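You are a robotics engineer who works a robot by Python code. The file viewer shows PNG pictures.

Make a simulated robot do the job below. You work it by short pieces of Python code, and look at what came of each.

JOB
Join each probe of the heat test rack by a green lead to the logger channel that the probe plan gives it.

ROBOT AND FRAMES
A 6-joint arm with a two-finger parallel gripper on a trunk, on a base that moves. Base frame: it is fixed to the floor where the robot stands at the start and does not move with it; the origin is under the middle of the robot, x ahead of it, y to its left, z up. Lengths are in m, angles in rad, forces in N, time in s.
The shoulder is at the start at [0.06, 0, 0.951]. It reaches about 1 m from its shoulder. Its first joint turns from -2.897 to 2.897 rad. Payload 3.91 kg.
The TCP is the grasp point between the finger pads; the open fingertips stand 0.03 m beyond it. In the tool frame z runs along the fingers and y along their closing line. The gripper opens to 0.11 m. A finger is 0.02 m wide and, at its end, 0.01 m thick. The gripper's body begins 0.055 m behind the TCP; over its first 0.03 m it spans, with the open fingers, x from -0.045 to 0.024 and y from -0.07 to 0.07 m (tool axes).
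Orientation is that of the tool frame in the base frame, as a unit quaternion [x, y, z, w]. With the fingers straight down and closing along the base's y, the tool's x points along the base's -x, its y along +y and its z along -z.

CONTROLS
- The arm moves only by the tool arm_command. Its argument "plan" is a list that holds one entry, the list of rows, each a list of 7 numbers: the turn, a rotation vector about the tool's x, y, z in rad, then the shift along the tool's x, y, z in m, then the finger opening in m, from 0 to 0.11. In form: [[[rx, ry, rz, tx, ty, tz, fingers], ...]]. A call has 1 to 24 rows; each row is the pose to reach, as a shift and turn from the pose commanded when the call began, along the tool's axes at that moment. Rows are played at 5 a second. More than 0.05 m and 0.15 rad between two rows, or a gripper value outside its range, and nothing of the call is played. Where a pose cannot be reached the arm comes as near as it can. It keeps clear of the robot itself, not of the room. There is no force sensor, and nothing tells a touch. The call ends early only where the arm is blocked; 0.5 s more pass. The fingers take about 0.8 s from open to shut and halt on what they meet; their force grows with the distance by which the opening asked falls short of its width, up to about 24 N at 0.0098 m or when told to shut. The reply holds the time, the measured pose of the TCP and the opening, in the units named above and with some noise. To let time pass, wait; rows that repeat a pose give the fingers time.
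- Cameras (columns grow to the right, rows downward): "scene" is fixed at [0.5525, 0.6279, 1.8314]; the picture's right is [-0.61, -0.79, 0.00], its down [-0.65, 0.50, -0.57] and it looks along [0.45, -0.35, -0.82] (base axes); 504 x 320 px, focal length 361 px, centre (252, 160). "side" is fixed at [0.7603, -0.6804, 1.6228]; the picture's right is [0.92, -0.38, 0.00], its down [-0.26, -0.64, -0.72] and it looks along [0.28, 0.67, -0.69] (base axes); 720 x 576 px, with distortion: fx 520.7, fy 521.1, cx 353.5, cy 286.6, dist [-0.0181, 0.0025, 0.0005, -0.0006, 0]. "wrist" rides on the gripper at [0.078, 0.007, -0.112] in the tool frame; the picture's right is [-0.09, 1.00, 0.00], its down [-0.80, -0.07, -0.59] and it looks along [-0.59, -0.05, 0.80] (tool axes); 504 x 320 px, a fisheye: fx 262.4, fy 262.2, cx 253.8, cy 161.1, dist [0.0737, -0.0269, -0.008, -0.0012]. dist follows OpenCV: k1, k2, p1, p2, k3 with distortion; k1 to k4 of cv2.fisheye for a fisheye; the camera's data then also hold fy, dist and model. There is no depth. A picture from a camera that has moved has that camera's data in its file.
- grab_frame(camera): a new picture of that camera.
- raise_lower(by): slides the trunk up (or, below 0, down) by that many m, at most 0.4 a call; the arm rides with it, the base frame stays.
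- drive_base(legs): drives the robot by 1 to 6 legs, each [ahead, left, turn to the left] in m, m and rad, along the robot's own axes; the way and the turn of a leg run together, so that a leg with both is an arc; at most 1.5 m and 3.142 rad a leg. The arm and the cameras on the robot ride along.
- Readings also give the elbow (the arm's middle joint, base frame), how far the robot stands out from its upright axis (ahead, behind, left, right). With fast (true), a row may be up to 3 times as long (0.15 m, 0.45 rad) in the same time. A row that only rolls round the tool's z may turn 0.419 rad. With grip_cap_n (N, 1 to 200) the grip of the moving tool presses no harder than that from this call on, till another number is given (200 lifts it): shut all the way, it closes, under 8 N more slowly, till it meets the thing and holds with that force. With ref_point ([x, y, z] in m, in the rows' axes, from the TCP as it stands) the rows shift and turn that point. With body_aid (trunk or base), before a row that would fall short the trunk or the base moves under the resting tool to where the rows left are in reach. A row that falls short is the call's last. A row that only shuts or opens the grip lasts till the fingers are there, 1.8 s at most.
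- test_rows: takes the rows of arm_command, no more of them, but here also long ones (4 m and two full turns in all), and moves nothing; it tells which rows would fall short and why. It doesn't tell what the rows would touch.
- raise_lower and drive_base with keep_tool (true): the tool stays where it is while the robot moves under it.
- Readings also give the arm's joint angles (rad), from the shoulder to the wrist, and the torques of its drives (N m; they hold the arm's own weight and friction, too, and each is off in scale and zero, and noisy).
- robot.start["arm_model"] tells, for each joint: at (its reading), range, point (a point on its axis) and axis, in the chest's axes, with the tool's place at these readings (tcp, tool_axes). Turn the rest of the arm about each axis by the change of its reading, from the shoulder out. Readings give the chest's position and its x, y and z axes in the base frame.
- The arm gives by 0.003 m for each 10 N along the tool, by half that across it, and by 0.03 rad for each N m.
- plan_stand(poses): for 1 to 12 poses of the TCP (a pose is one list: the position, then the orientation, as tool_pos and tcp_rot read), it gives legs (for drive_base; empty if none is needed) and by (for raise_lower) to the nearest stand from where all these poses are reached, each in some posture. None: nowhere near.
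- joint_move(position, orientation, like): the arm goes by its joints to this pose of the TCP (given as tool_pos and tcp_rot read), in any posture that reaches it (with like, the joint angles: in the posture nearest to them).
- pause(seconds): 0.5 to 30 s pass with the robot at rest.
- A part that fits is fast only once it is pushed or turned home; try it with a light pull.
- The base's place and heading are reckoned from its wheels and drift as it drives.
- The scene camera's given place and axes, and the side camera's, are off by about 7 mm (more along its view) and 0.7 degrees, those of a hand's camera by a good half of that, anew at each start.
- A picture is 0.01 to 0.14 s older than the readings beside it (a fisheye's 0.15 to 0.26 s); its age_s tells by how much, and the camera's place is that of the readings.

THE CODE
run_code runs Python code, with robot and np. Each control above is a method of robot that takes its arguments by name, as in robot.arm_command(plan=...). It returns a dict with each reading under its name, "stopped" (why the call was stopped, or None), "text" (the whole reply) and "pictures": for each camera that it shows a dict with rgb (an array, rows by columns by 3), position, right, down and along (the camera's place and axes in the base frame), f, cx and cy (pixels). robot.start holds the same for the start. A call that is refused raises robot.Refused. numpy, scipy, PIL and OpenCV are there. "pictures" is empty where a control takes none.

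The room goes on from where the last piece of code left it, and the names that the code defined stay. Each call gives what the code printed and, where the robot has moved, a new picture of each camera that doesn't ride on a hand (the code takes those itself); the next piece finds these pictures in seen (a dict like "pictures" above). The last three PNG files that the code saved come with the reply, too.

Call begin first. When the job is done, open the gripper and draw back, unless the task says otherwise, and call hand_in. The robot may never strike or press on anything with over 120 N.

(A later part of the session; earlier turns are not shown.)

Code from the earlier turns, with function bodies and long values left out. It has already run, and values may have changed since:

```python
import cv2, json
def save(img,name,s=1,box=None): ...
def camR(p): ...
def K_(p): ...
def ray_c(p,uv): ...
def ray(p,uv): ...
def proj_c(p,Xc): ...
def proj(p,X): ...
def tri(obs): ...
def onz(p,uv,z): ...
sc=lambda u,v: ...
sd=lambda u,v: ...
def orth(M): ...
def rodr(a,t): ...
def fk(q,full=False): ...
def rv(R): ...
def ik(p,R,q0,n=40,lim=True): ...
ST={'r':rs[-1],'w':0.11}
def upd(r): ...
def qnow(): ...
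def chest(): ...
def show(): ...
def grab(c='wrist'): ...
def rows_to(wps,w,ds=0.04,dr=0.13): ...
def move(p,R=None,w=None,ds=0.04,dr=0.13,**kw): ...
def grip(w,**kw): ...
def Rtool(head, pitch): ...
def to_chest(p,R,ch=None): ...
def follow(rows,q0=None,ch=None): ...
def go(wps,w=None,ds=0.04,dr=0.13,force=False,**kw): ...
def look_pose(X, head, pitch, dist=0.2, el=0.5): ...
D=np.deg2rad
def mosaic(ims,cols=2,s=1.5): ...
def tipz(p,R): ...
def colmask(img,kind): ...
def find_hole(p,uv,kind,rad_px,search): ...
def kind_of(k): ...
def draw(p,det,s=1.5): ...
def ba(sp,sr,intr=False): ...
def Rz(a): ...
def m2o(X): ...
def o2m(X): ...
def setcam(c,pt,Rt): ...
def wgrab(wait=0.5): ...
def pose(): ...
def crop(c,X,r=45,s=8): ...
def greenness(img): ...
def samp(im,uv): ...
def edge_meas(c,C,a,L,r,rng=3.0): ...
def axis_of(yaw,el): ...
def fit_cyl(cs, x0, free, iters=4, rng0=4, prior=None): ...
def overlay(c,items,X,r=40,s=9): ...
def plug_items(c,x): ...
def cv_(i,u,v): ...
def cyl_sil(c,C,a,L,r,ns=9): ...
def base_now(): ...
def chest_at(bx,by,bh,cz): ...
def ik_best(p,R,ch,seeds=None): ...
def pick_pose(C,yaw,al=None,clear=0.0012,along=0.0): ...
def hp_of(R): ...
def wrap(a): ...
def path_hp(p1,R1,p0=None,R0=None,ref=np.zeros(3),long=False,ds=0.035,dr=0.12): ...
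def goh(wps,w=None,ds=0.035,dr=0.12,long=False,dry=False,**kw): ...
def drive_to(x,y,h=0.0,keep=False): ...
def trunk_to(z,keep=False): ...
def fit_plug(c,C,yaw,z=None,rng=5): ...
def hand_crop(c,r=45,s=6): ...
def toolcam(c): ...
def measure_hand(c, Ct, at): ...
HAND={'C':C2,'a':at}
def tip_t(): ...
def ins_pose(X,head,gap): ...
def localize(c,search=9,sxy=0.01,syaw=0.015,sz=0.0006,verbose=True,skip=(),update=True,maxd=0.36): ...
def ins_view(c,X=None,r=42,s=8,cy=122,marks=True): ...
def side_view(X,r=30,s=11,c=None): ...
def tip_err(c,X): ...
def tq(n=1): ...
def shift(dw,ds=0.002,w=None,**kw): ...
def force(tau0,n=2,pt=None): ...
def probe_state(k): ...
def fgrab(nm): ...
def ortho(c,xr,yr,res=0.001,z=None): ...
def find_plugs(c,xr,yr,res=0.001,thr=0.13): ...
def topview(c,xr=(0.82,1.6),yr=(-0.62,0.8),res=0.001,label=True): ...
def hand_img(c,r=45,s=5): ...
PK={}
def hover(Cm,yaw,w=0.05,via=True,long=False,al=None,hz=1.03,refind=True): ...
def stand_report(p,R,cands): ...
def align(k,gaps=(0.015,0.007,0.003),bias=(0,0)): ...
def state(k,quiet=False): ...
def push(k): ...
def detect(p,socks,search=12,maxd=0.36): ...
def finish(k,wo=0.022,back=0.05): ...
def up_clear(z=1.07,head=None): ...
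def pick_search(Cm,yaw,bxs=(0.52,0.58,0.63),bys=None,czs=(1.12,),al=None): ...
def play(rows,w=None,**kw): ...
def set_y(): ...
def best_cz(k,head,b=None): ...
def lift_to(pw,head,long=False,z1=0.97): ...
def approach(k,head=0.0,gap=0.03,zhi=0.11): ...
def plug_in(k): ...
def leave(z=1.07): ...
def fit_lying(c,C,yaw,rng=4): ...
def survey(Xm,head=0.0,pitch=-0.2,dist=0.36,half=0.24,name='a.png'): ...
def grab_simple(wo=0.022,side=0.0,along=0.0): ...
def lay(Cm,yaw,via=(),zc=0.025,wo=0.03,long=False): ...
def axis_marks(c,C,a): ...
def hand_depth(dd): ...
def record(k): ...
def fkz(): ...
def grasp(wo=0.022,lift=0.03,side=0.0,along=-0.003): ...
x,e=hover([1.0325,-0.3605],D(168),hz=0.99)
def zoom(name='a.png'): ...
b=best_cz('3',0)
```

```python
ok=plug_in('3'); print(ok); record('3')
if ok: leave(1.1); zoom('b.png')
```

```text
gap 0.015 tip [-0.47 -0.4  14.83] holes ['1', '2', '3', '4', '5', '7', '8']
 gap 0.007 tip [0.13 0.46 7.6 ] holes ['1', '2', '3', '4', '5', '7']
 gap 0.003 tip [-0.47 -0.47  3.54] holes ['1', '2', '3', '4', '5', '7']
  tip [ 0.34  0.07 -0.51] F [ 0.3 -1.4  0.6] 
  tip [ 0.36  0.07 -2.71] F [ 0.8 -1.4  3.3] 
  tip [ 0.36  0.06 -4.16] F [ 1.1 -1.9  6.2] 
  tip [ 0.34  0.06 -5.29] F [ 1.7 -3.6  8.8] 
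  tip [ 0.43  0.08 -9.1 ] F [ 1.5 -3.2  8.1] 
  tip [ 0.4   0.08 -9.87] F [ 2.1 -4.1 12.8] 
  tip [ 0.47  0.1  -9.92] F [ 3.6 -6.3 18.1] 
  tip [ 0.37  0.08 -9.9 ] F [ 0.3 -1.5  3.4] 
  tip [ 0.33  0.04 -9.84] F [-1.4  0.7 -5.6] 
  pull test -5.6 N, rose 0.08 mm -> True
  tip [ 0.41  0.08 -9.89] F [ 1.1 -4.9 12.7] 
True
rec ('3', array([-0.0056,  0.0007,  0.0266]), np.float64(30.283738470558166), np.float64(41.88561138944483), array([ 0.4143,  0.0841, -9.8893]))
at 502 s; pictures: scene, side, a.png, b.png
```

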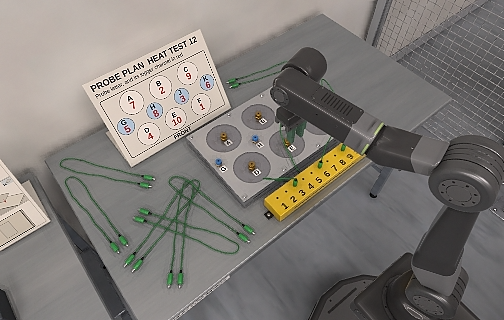

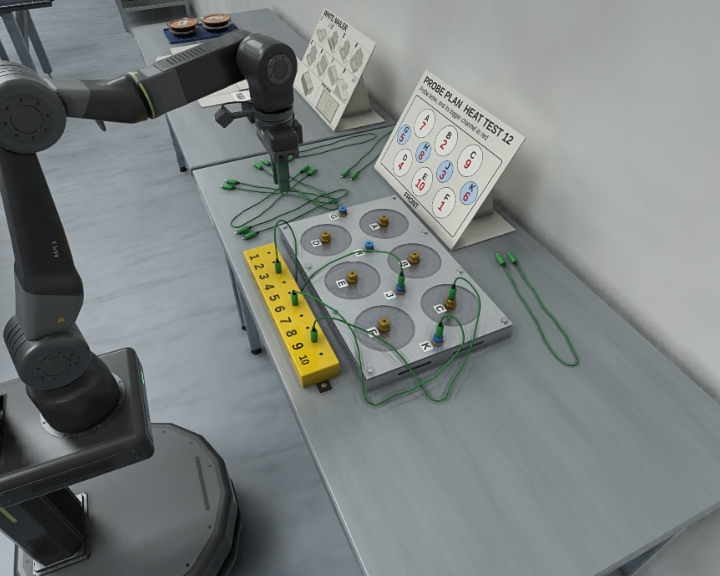

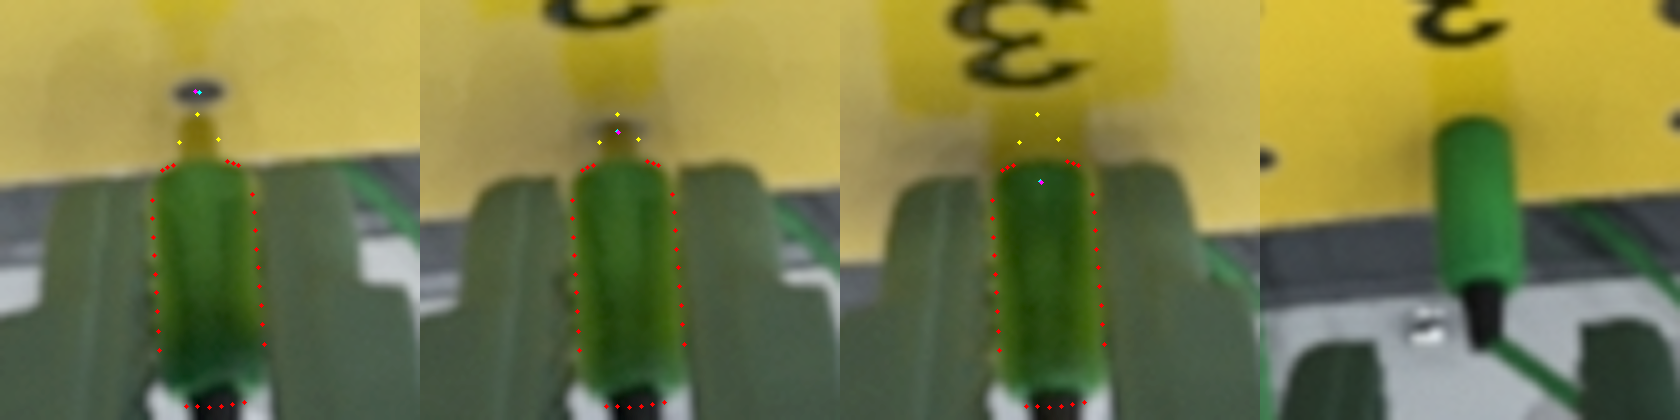

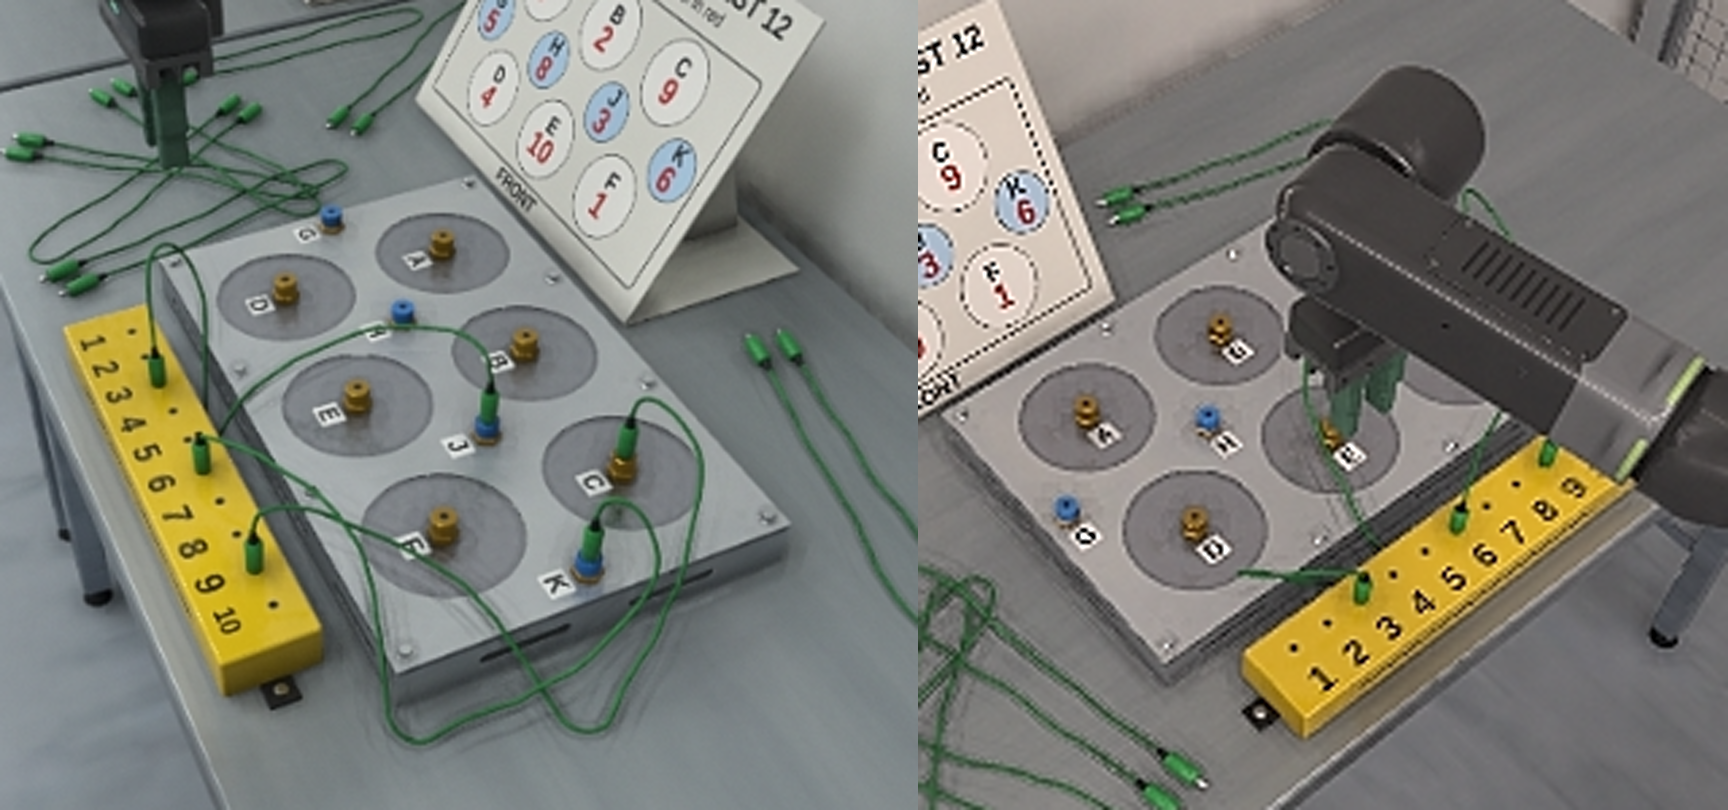

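```python
trunk_to(1.12,keep=True); drive_to(0.63,-0.13); show()
p,R=look_pose(m2o([1.17,0.1,0.88]),0,0,0.33,0.3); goh([(p,R)]); c=wgrab(); localize(c,12)
goh([(np.array([1.33,-0.08,1.08]),Rtool(D(-70),D(-30)))])
x,e=hover([1.440,0.039],D(80),hz=0.99,w=0.04); show(); save(PK['c']['rgb'],'a.png',1.5)
```

```text
t 508.4 pos [1.1797, -0.0647, 1.1003] rot [-0.003, 1.0, -0.002, -0.004] w 0.0225 q [-0.29   0.56   1.471  0.     1.115  0.265] base [0.6332, -0.1382, -0.023] chest [0.6338, -0.1317, 1.1208]
loc {'B': 0.13, 'F': 0.11, 'H': 0.02} d(mm,mrad) [ 2.42 -4.05 -0.87  0.09  0.   -3.02]
found [-3.9028 -1.112   0.    ] -1.0803208132341713
hover fit [1.4394 0.0235 0.8285 1.3576 0.     0.0264 0.0064] 0.15 30
t 517.8 pos [1.4395, 0.0045, 0.9019] rot [0.69, 0.571, 0.343, -0.283] w 0.0403 q [-0.037  1.379  0.548  0.993  1.194  1.393] base [0.6333, -0.1383, -0.023] chest [0.6352, -0.1313, 1.1191]
at 518 s; pictures: scene, side, a.png
```

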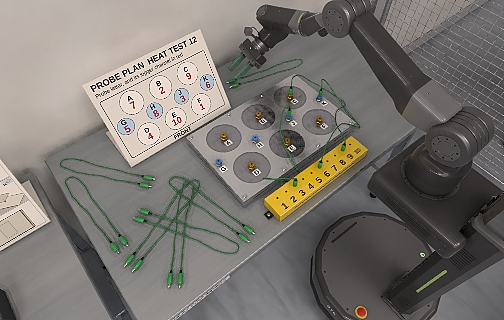

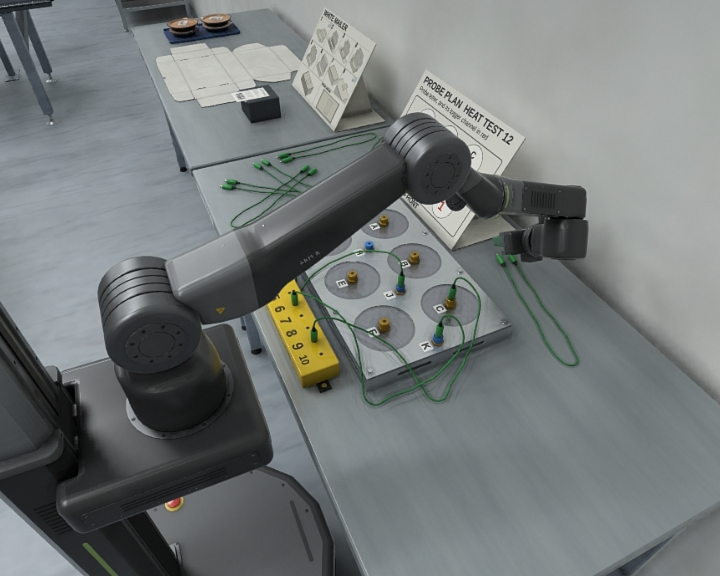

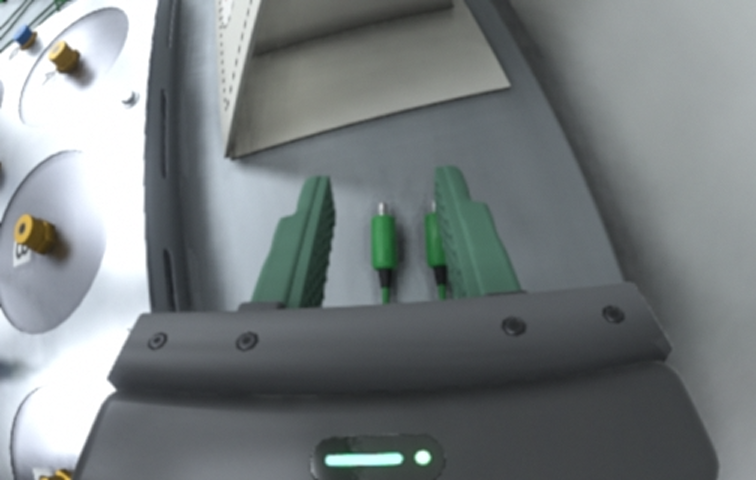

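```python
if grasp():
    p1,R1=pose(); goh([(np.array([p1[0]-0.02,p1[1]-0.01,0.99]),R1)]); goh([(np.array([1.33,-0.03,1.07]),Rtool(D(-60),D(-25)))]); goh([(np.array([1.22,0.03,1.07]),Rtool(0,0))])
    drive_to(0.56,-0.04,keep=True)
    b=best_cz('B',0); print(b); trunk_to(b[1],keep=True)
    print(approach('B')); zoom('a.png')
```

```text
dz 0.025 fit d [0.4 0.5] 0.2 L 26.0 0.35 poserr [ 0.9 -0.2  0.8]
 dz 0.008 fit d [0.6 0.4] 0.9 L 25.7 0.3 poserr [-0.   1.1 -1. ]
 dz 0.0 fit d [-1.2 -0.4] 0.0 L 25.3 0.27 poserr [-0.9 -1.9  0. ]
 width 0.0127 0.0127 z cam/fk -0.1 0.4 closed [-5.0247  0.8    28.1553] lifted [-4.9855  0.8    28.2077] y -0.35 lean 36.9 len 30.91 41.53
(np.float64(0.846), np.float64(0.8200000000000001), array([-0.3709,  0.4758,  1.4406, -0.3511,  0.6436,  0.5711]))
loc {'B': 0.0} d(mm,mrad) [-1.39  1.33 -0.    0.    0.    0.  ]
no holes
loc {'A': 0.04, 'B': 0.05} d(mm,mrad) [-1.29 -0.99 -0.86  0.09  0.   -1.99]
approach B [ 1.7  0.9 28.7] q [-0.38  0.44  1.38 -0.32  0.74  0.53]
True
at 544 s; pictures: scene, side, b.png, c.png, a.png
```

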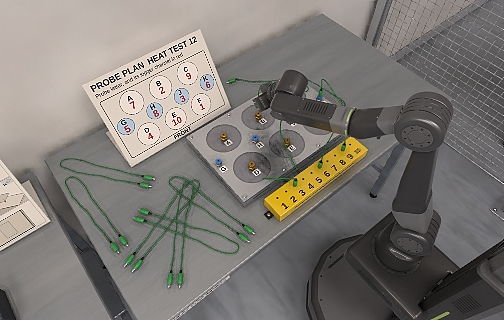

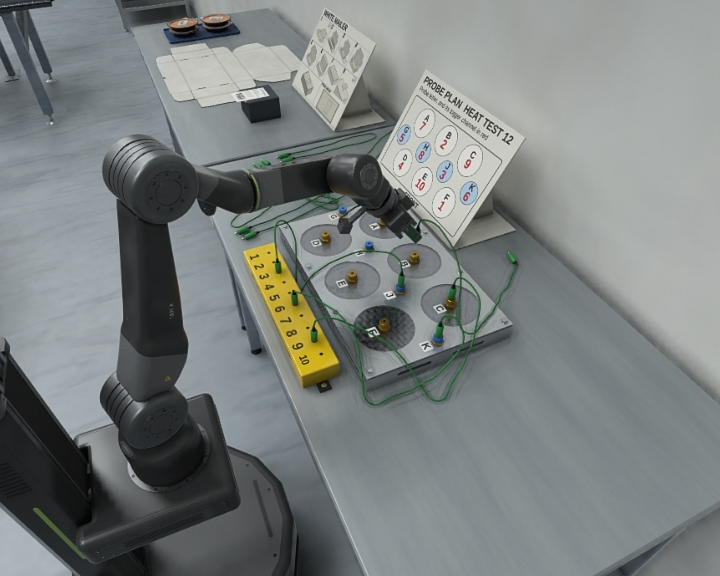

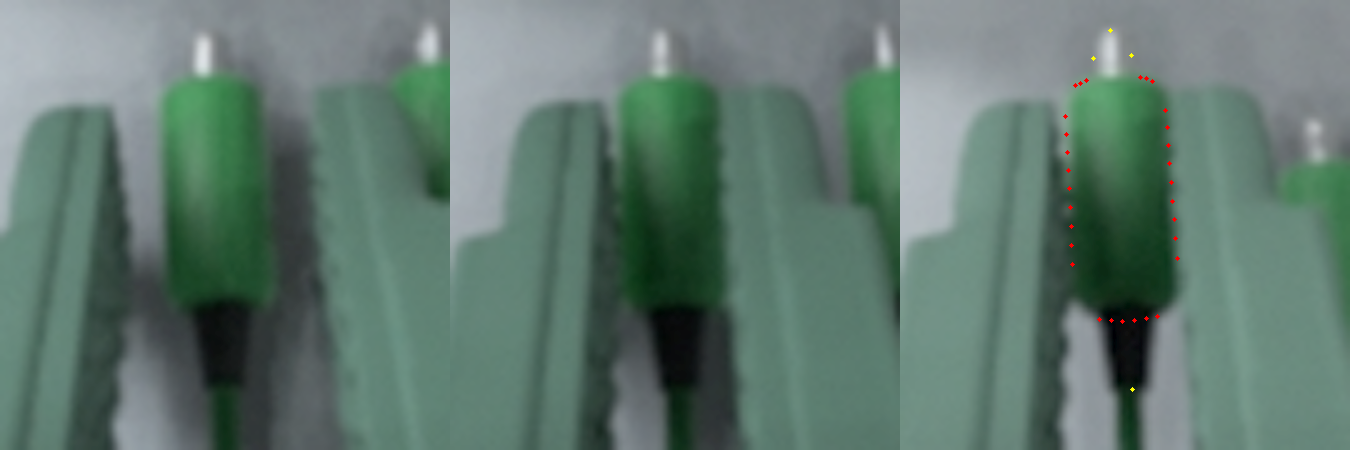

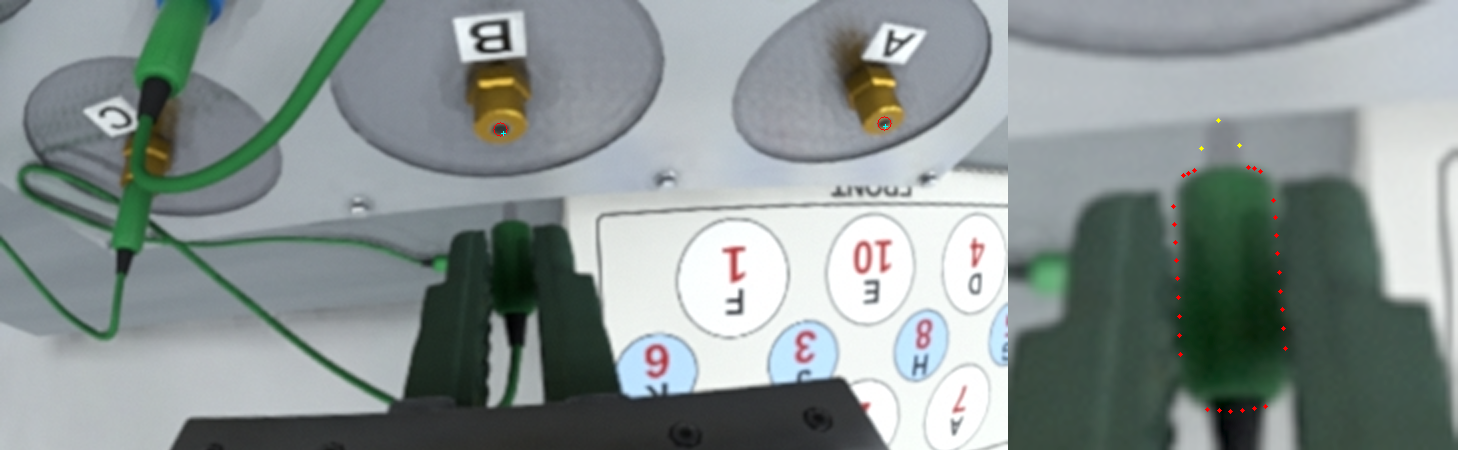

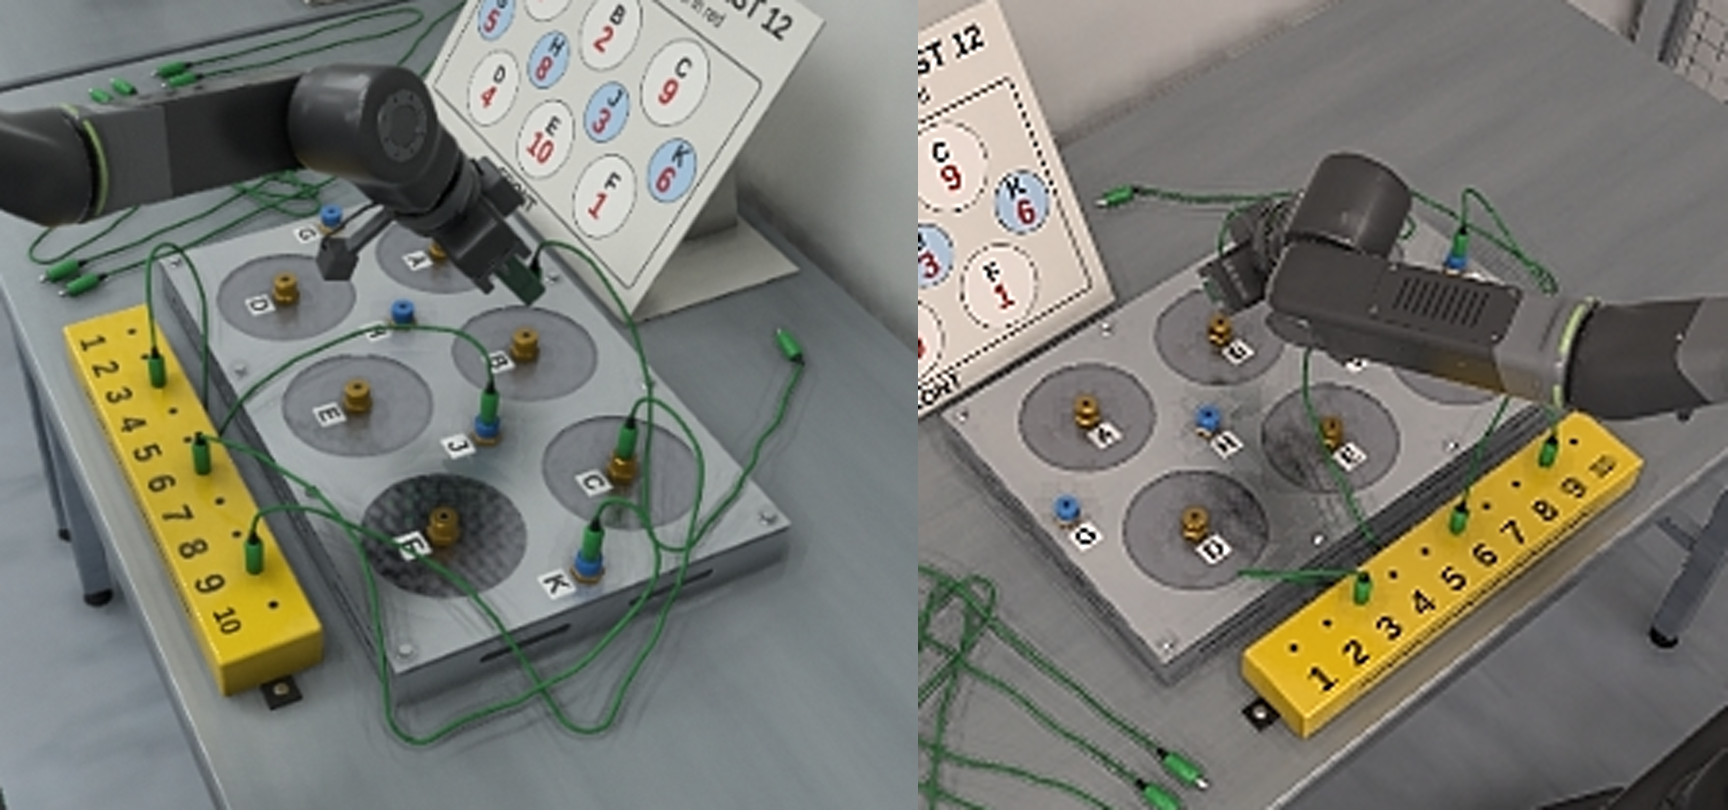

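```python
HAND['C'][1]=0.00085
ok=plug_in('B'); print(ok); record('B')
if ok:
    leave(1.1); trunk_to(1.12,keep=True); o1,im1=topview(fgrab('side'),yr=(-0.62,0.3)); save(im1,'b.png')
```

```text
gap 0.015 tip [-0.27  0.11 15.37] holes ['A', 'B']
 gap 0.007 tip [ 0.54 -0.65  6.41] holes ['A', 'B']
 gap 0.003 tip [0.34 1.14 3.16] holes ['A', 'B', 'H']
  tip [-0.48 -0.08 -1.13] F [ 0.8 -0.8  1.1] 
  tip [-0.33  0.11 -3.03] F [ 1.6 -1.3  3.3] 
  tip [-0.26  0.08 -4.64] F [ 0.4 -0.4  5.3] 
  tip [ 0.    0.34 -6.06] F [ 1.1 -1.2  8.8] 
  tip [ 0.25  0.58 -9.38] F [ 2.5 -2.5  8.3] 
  tip [  0.1    0.46 -10.46] F [ 3.1 -3.1  9.6] 
  tip [  0.12   0.48 -10.66] F [ 3.9 -3.9 15. ] 
  tip [  0.03   0.45 -10.7 ] F [ 1.7 -3.3  4.2] 
  tip [ -0.06   0.44 -10.63] F [ 0.6 -0.5 -6. ] 
  pull test -6.0 N, rose 0.03 mm -> True
  tip [ -0.03   0.32 -10.41] F [ 2.9 -4.3 12.5] 
True
rec ('B', array([-0.005 ,  0.0008,  0.0282]), np.float64(30.917107953405846), np.float64(41.538999630952944), array([ -0.0344,   0.3161, -10.4111]))
0 [1.4682 0.0364] 74 448
1 [ 1.276  -0.0108] -129 449
2 [1.2725 0.1549] -122 440
3 [ 1.1951 -0.0952] -128 355
4 [1.192  0.0707] -120 398
5 [ 0.9557 -0.0059] -107 341
6 [0.9525 0.1089] -102 350
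7 [0.9508 0.2252] -101 393
at 578 s; pictures: scene, side, a.png, b.png
```

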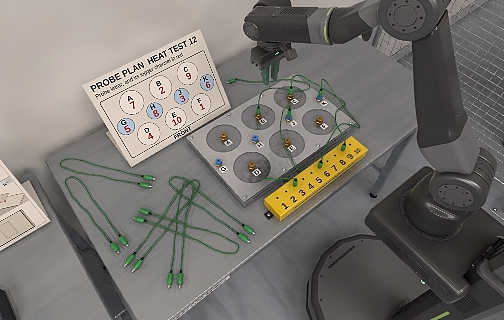

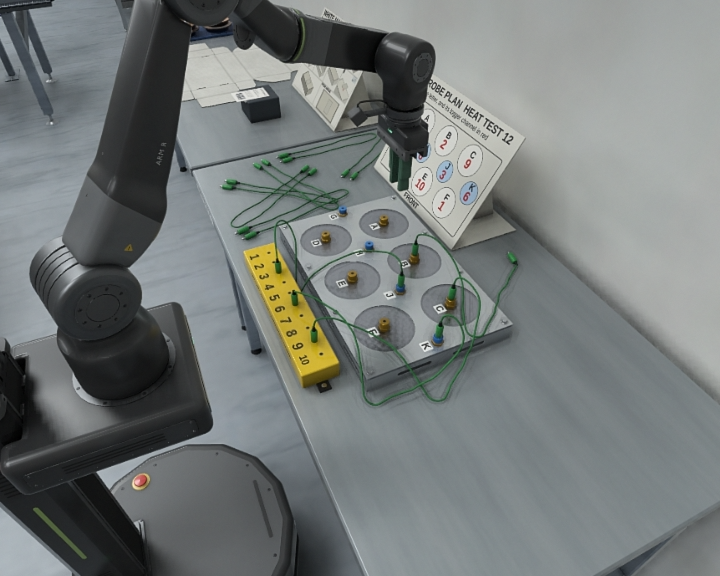

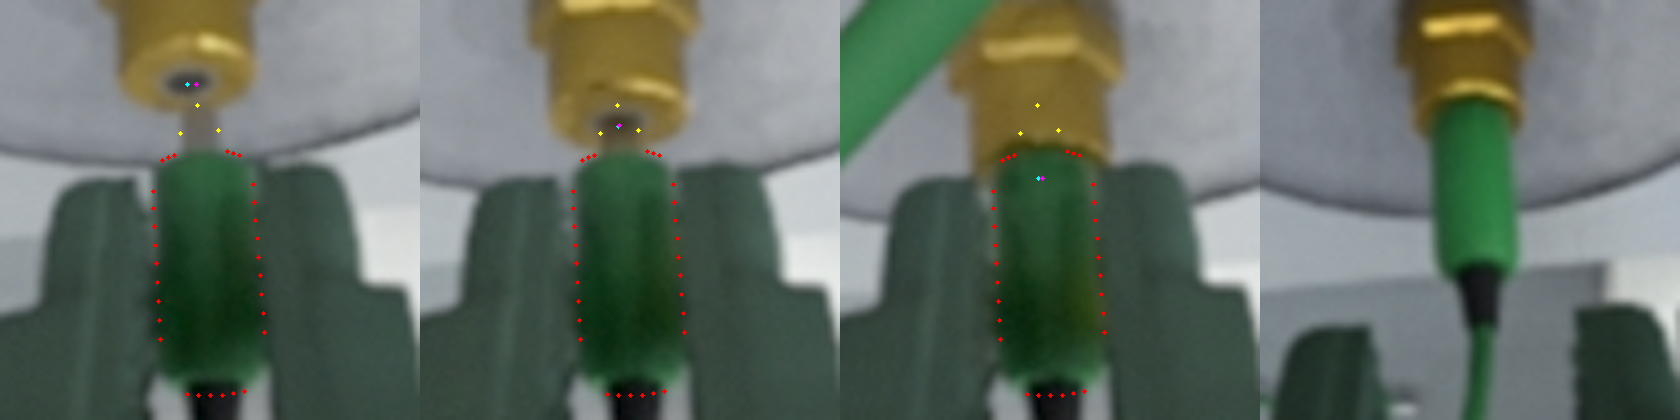

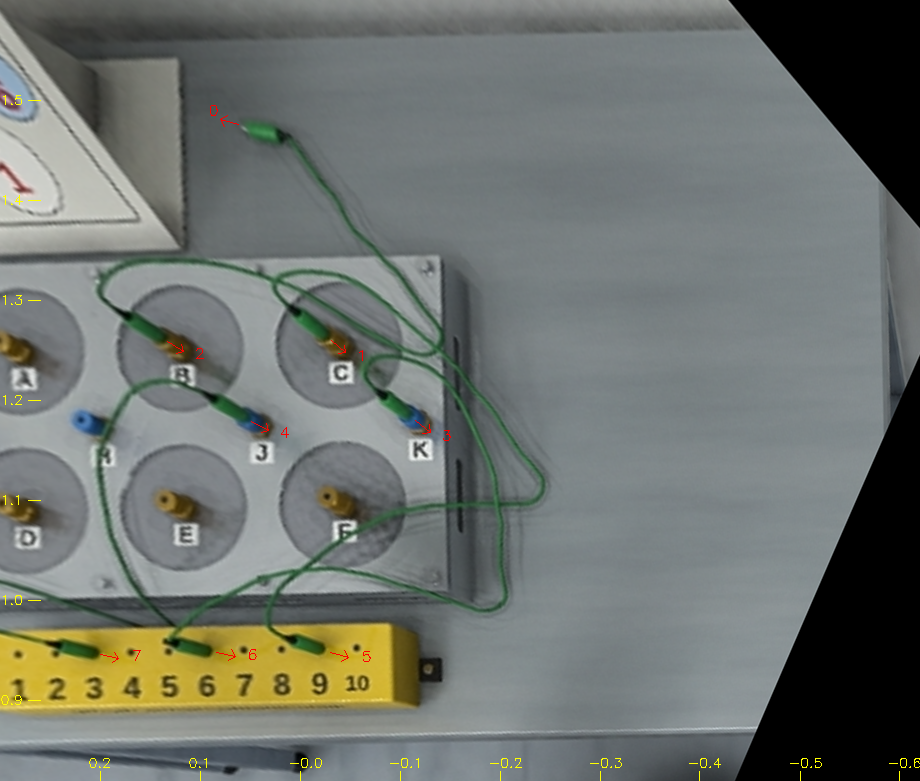

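```python
goh([(np.array([1.2,-0.02,1.1]),Rtool(0,0))]); drive_to(0.645,-0.13,keep=True); show()
goh([(np.array([1.34,-0.08,1.08]),Rtool(D(-70),D(-30)))])
x,e=hover([1.468,0.034],D(79),hz=0.99,w=0.04); show(); save(PK['c']['rgb'],'a.png',1.5)
if e<0.4 and grasp():
    p1,R1=pose(); goh([(np.array([p1[0]-0.02,p1[1]-0.02,1.0]),R1)]); goh([(np.array([1.35,-0.04,1.15]),Rtool(D(-60),D(-20)))]); goh([(np.array([1.22,0.03,1.28]),Rtool(0,D(15)))],ds=0.025)
    upd(robot.pause(seconds=1)); zoom('c.png')
```

```text
t 581.8 pos [1.2011, -0.0235, 1.1011] rot [0.002, 1.0, 0.001, 0.0] w 0.0224 q [-0.37   0.585  1.421  0.     1.134  0.351] base [0.6444, -0.1316, -0.024] chest [0.6464, -0.1306, 1.117]
found [ 2.6061 -3.4229  0.    ] -0.022919134863165987
hover fit [1.4701 0.0163 0.8285 1.3732 0.     0.0266 0.0064] 0.15 30
t 587.9 pos [1.4644, 0.0004, 0.9057] rot [0.696, 0.561, 0.35, -0.28] w 0.0403 q [-0.033  1.386  0.517  0.998  1.192  1.421] base [0.6442, -0.1314, -0.024] chest [0.6484, -0.1309, 1.1182]
 dz 0.025 fit d [-0.4 -1.1] -0.3 L 26.2 0.31 poserr [-0.6 -0.8  0.1]
 dz 0.008 fit d [-0.3  1.3] 0.9 L 25.7 0.28 poserr [-1.2  1.1 -0.2]
 dz 0.0 fit d [ 0.9 -1.3] -0.7 L 25.3 0.25 poserr [ 0.7 -1.3 -0.5]
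 width 0.0127 0.0127 z cam/fk -0.1 0.4 closed [-5.5978  0.8    27.3996] lifted [-5.6078  0.8    27.3862] y -0.7 lean 36.9 len 30.48 41.65
at 602 s; pictures: scene, side, a.png, b.png, c.png
```

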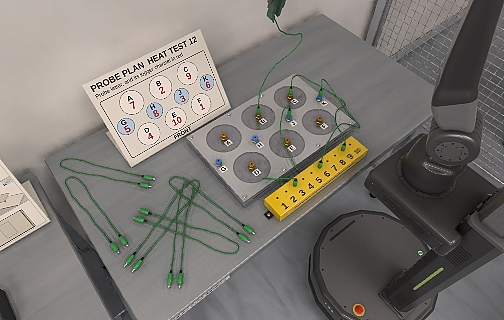

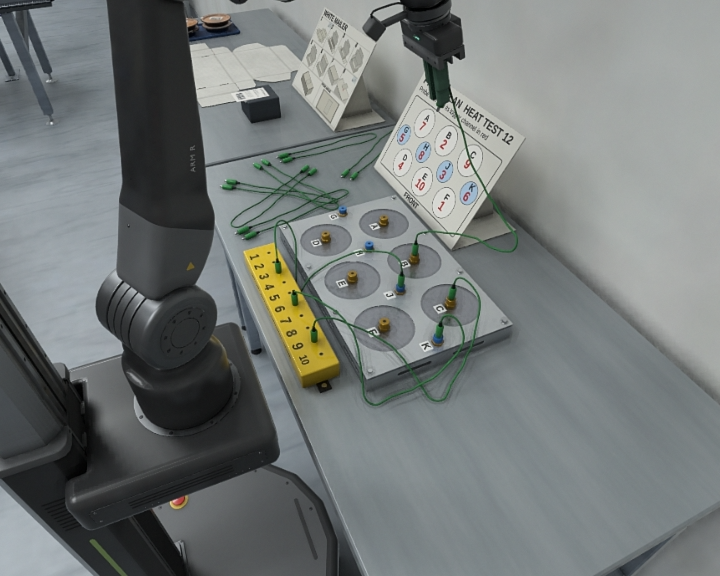

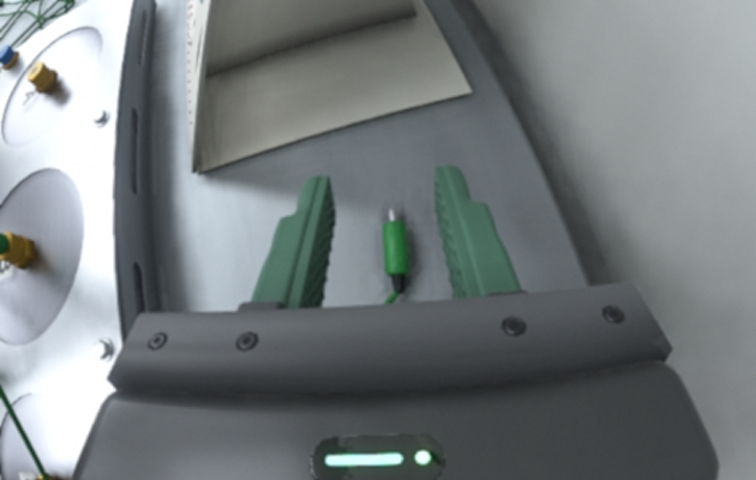

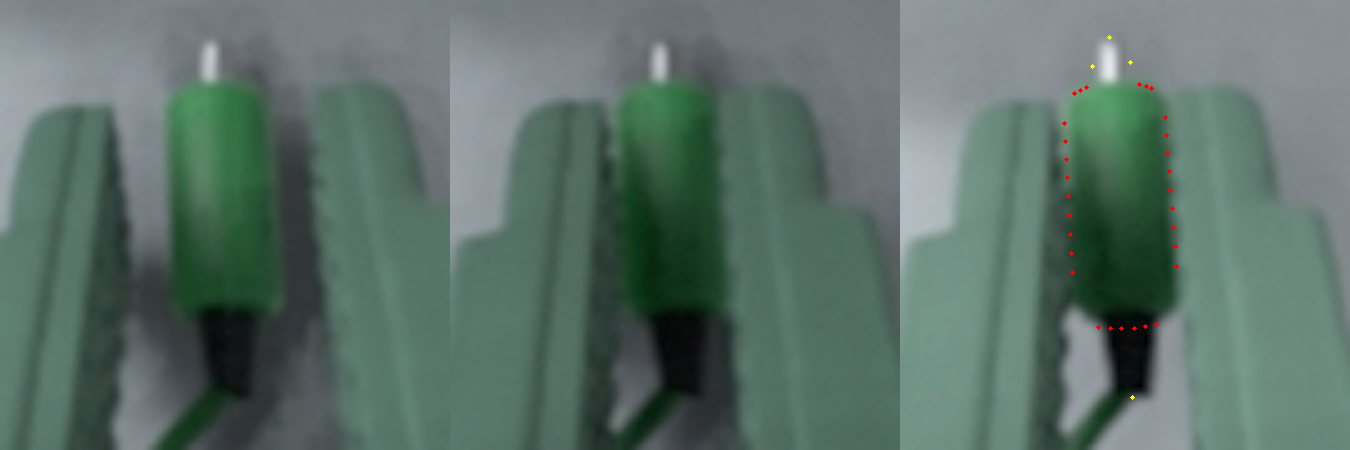

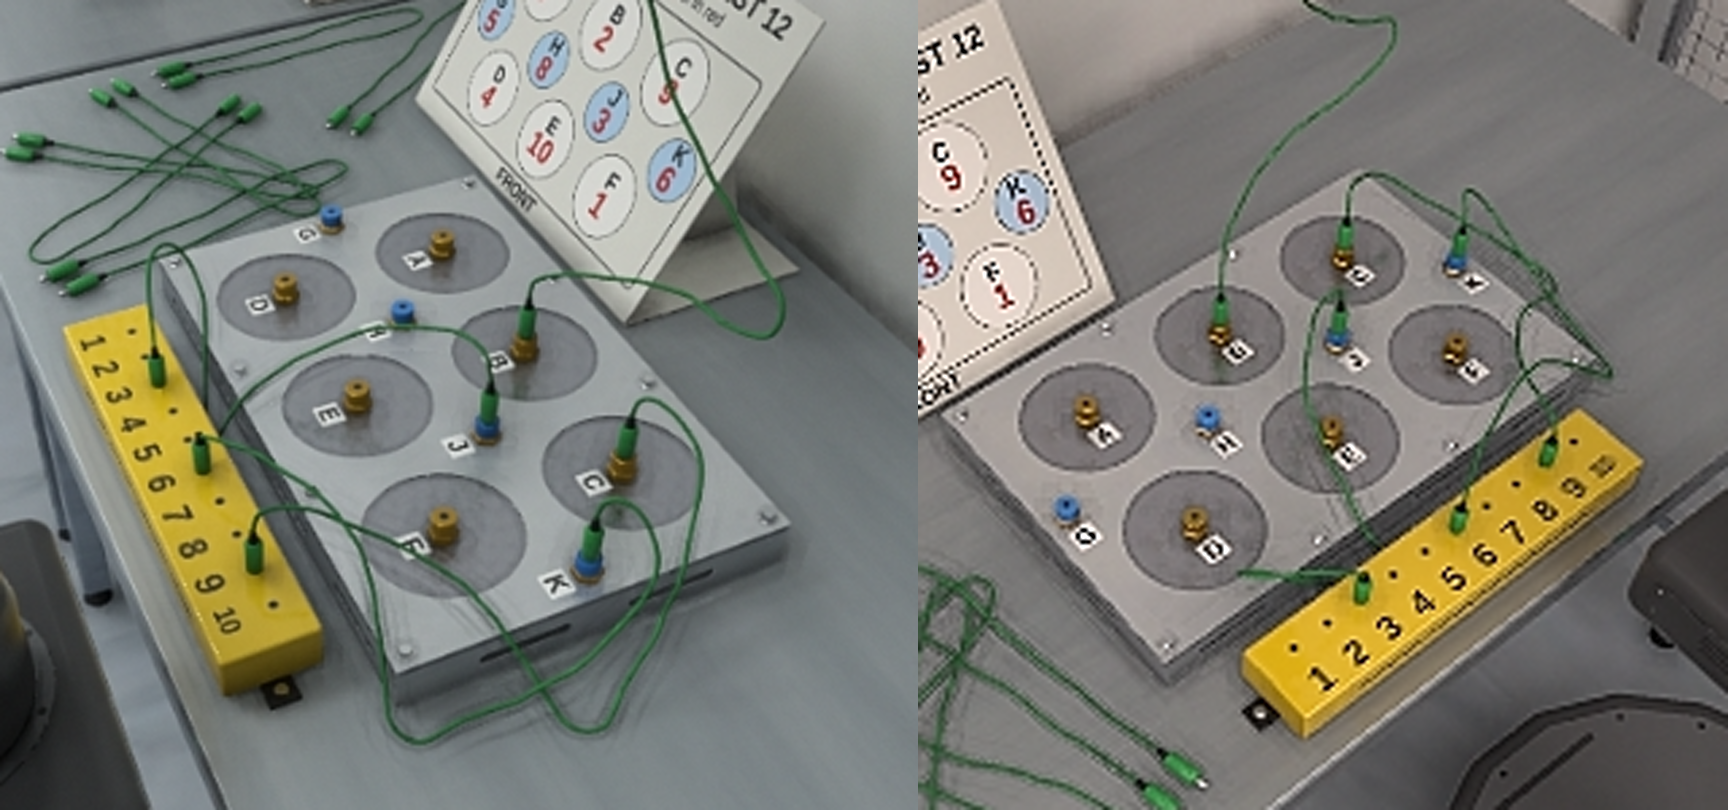

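```python
HAND['C'][1]=0.0008
goh([(np.array([1.06,0.12,1.3]),Rtool(0,D(15)))],ds=0.025)
drive_to(0.43,0.13,keep=True)
goh([(np.array([0.89,0.22,1.19]),Rtool(0,D(10)))],ds=0.025); trunk_to(0.95,keep=True)
goh([(np.array([0.88,0.22,1.07]),Rtool(0,D(10)))],ds=0.025)
b=best_cz('2',0); print(b); trunk_to(b[1],keep=True)
print(approach('2')); zoom('a.png')
```

```text
(np.float64(0.834), np.float64(0.78), array([-0.4346,  0.0786,  1.8684, -0.4065,  0.6318,  0.6613]))
loc {'1': 0.1, '2': 0.03, '4': 0.08} d(mm,mrad) [ 0.67  0.28 -0.31  0.06  0.   -3.77]
loc {'1': 0.08, '2': 0.07, '4': 0.04, '5': 0.04, '7': 0.03, '8': 0.09} d(mm,mrad) [-1.73 -0.06 -0.05  0.06 -0.    2.42]
approach 2 [ 2.5  0.1 27.5] q [-0.43  0.05  1.78 -0.35  0.74  0.59]
True
at 627 s; pictures: scene, side, c.png, a.png
```

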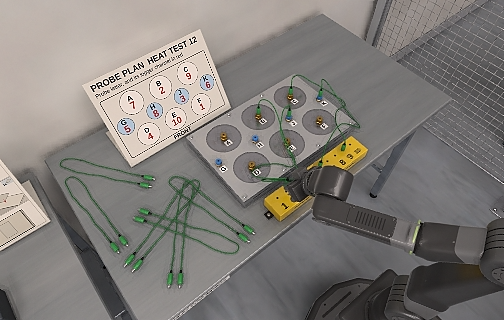

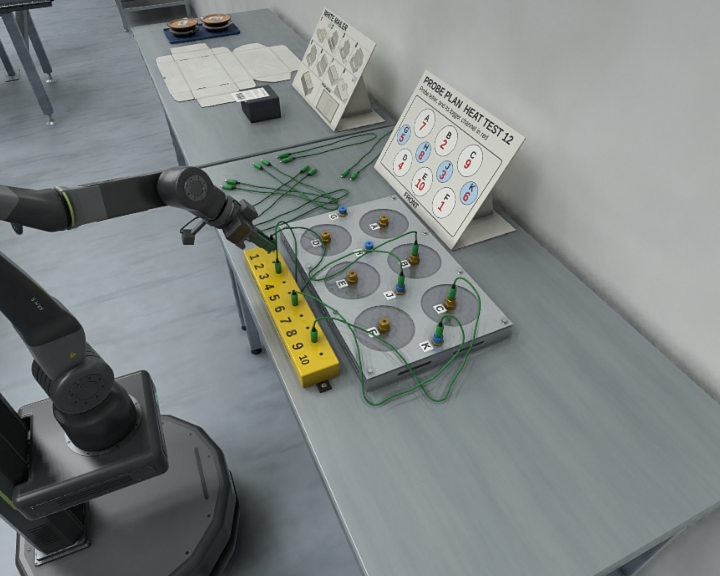

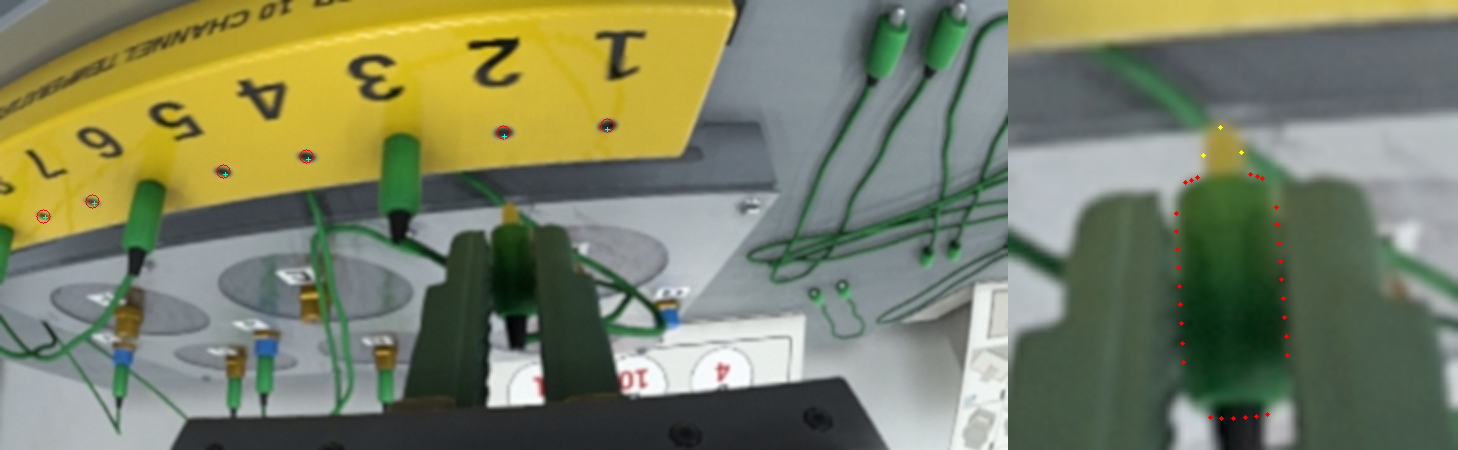

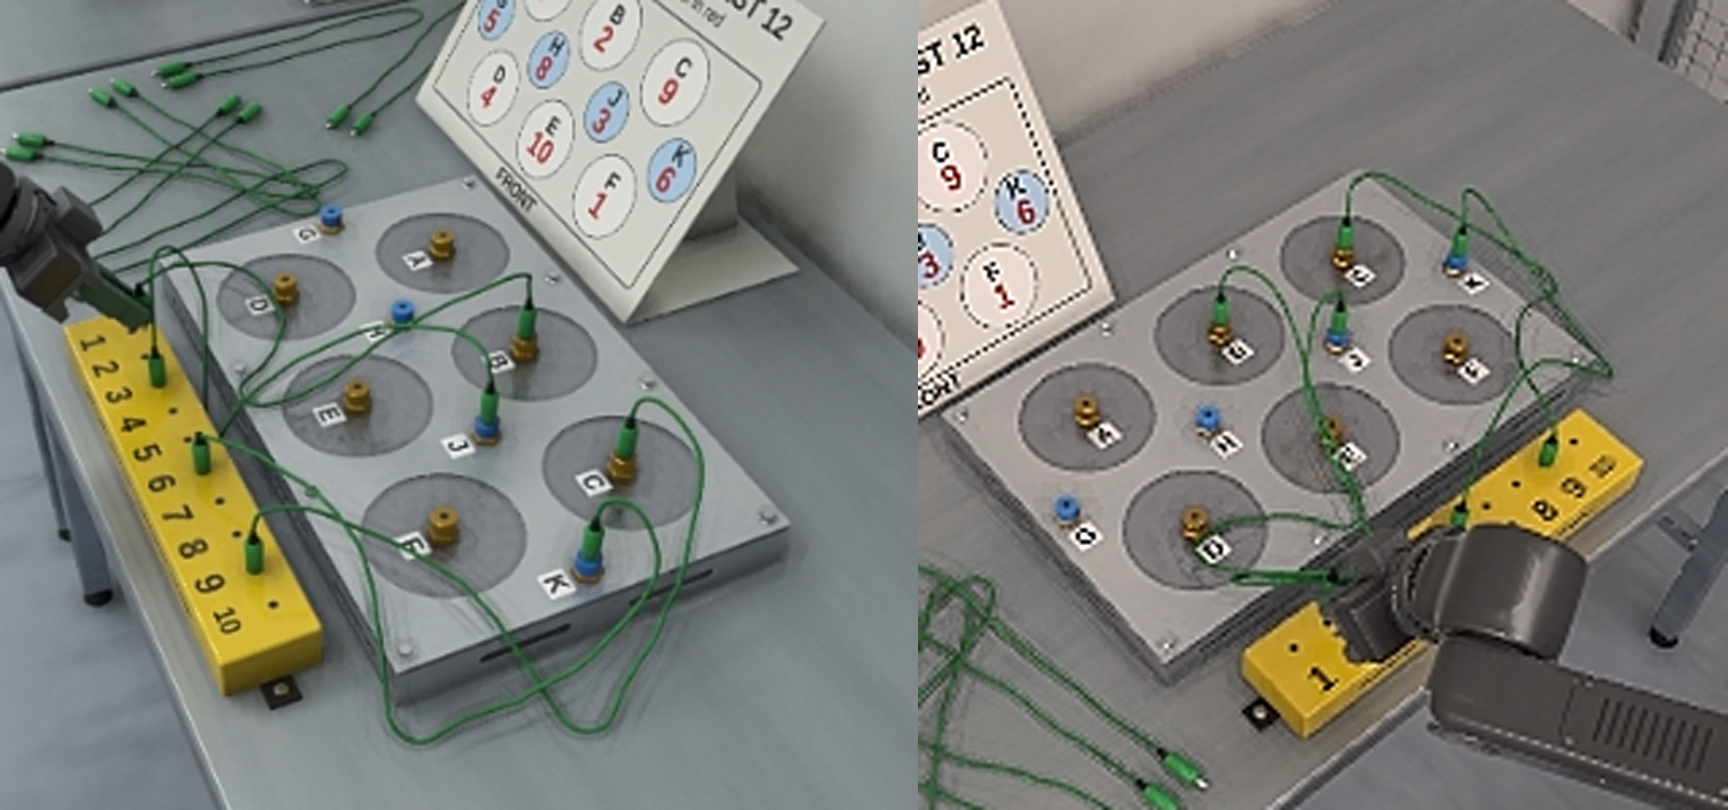

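```python
ok=plug_in('2'); print(ok); record('2')
if ok:
    leave(1.1); trunk_to(1.12,keep=True); zoom('b.png')
    drive_to(0.55,0.42); o,c=survey([1.08,0.53],pitch=-0.1,dist=0.42,half=0.27,name='c.png')
```

```text
gap 0.015 tip [-1.03 -0.07 15.8 ] holes ['1', '2', '4', '5', '7']
 gap 0.007 tip [-0.86  0.57  6.78] holes ['1', '2', '4', '5']
 gap 0.003 tip [0.67 0.12 3.27] holes ['1', '2', '4', '5']
  tip [ 0.05 -0.05 -0.45] F [0.1 0.6 0.7] 
  tip [ 0.06 -0.11 -2.5 ] F [1.  0.7 3.9] 
  tip [-0.07 -0.09 -3.89] F [1.4 0.  6.7] 
  tip [ 0.02 -0.05 -4.94] F [ 2.2 -1.   9.4] 
  tip [-0.03 -0.03 -8.48] F [ 1.9 -0.1  8.9] 
  tip [ 0.02 -0.01 -9.47] F [ 3.3 -2.  12.9] 
  tip [-0.03  0.09 -9.6 ] F [ 2.3 -1.9 18.8] 
  tip [-0.19  0.07 -9.59] F [-2.1  1.5  3. ] 
  tip [-0.24  0.08 -9.45] F [-3.2  3.5 -5.1] 
  pull test -5.1 N, rose 0.15 mm -> True
  tip [-0.17  0.13 -9.58] F [ 0.9 -2.5 15.1] 
True
rec ('2', array([-0.0056,  0.0008,  0.0274]), np.float64(30.47927152652051), np.float64(41.65043325183494), array([-0.1728,  0.1279, -9.5849]))
0 [1.2709 0.518 ] -144 400
1 [1.2529 0.5409] -143 395
2 [1.1677 0.5863] 33 382
3 [1.1533 0.6108] 36 368
4 [1.1202 0.7096] -174 370
5 [1.1184 0.6801] -169 251
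6 [1.0588 0.6914] 112 365
7 [1.0316 0.6807] 112 359
at 666 s; pictures: scene, side, a.png, b.png, c.png
```

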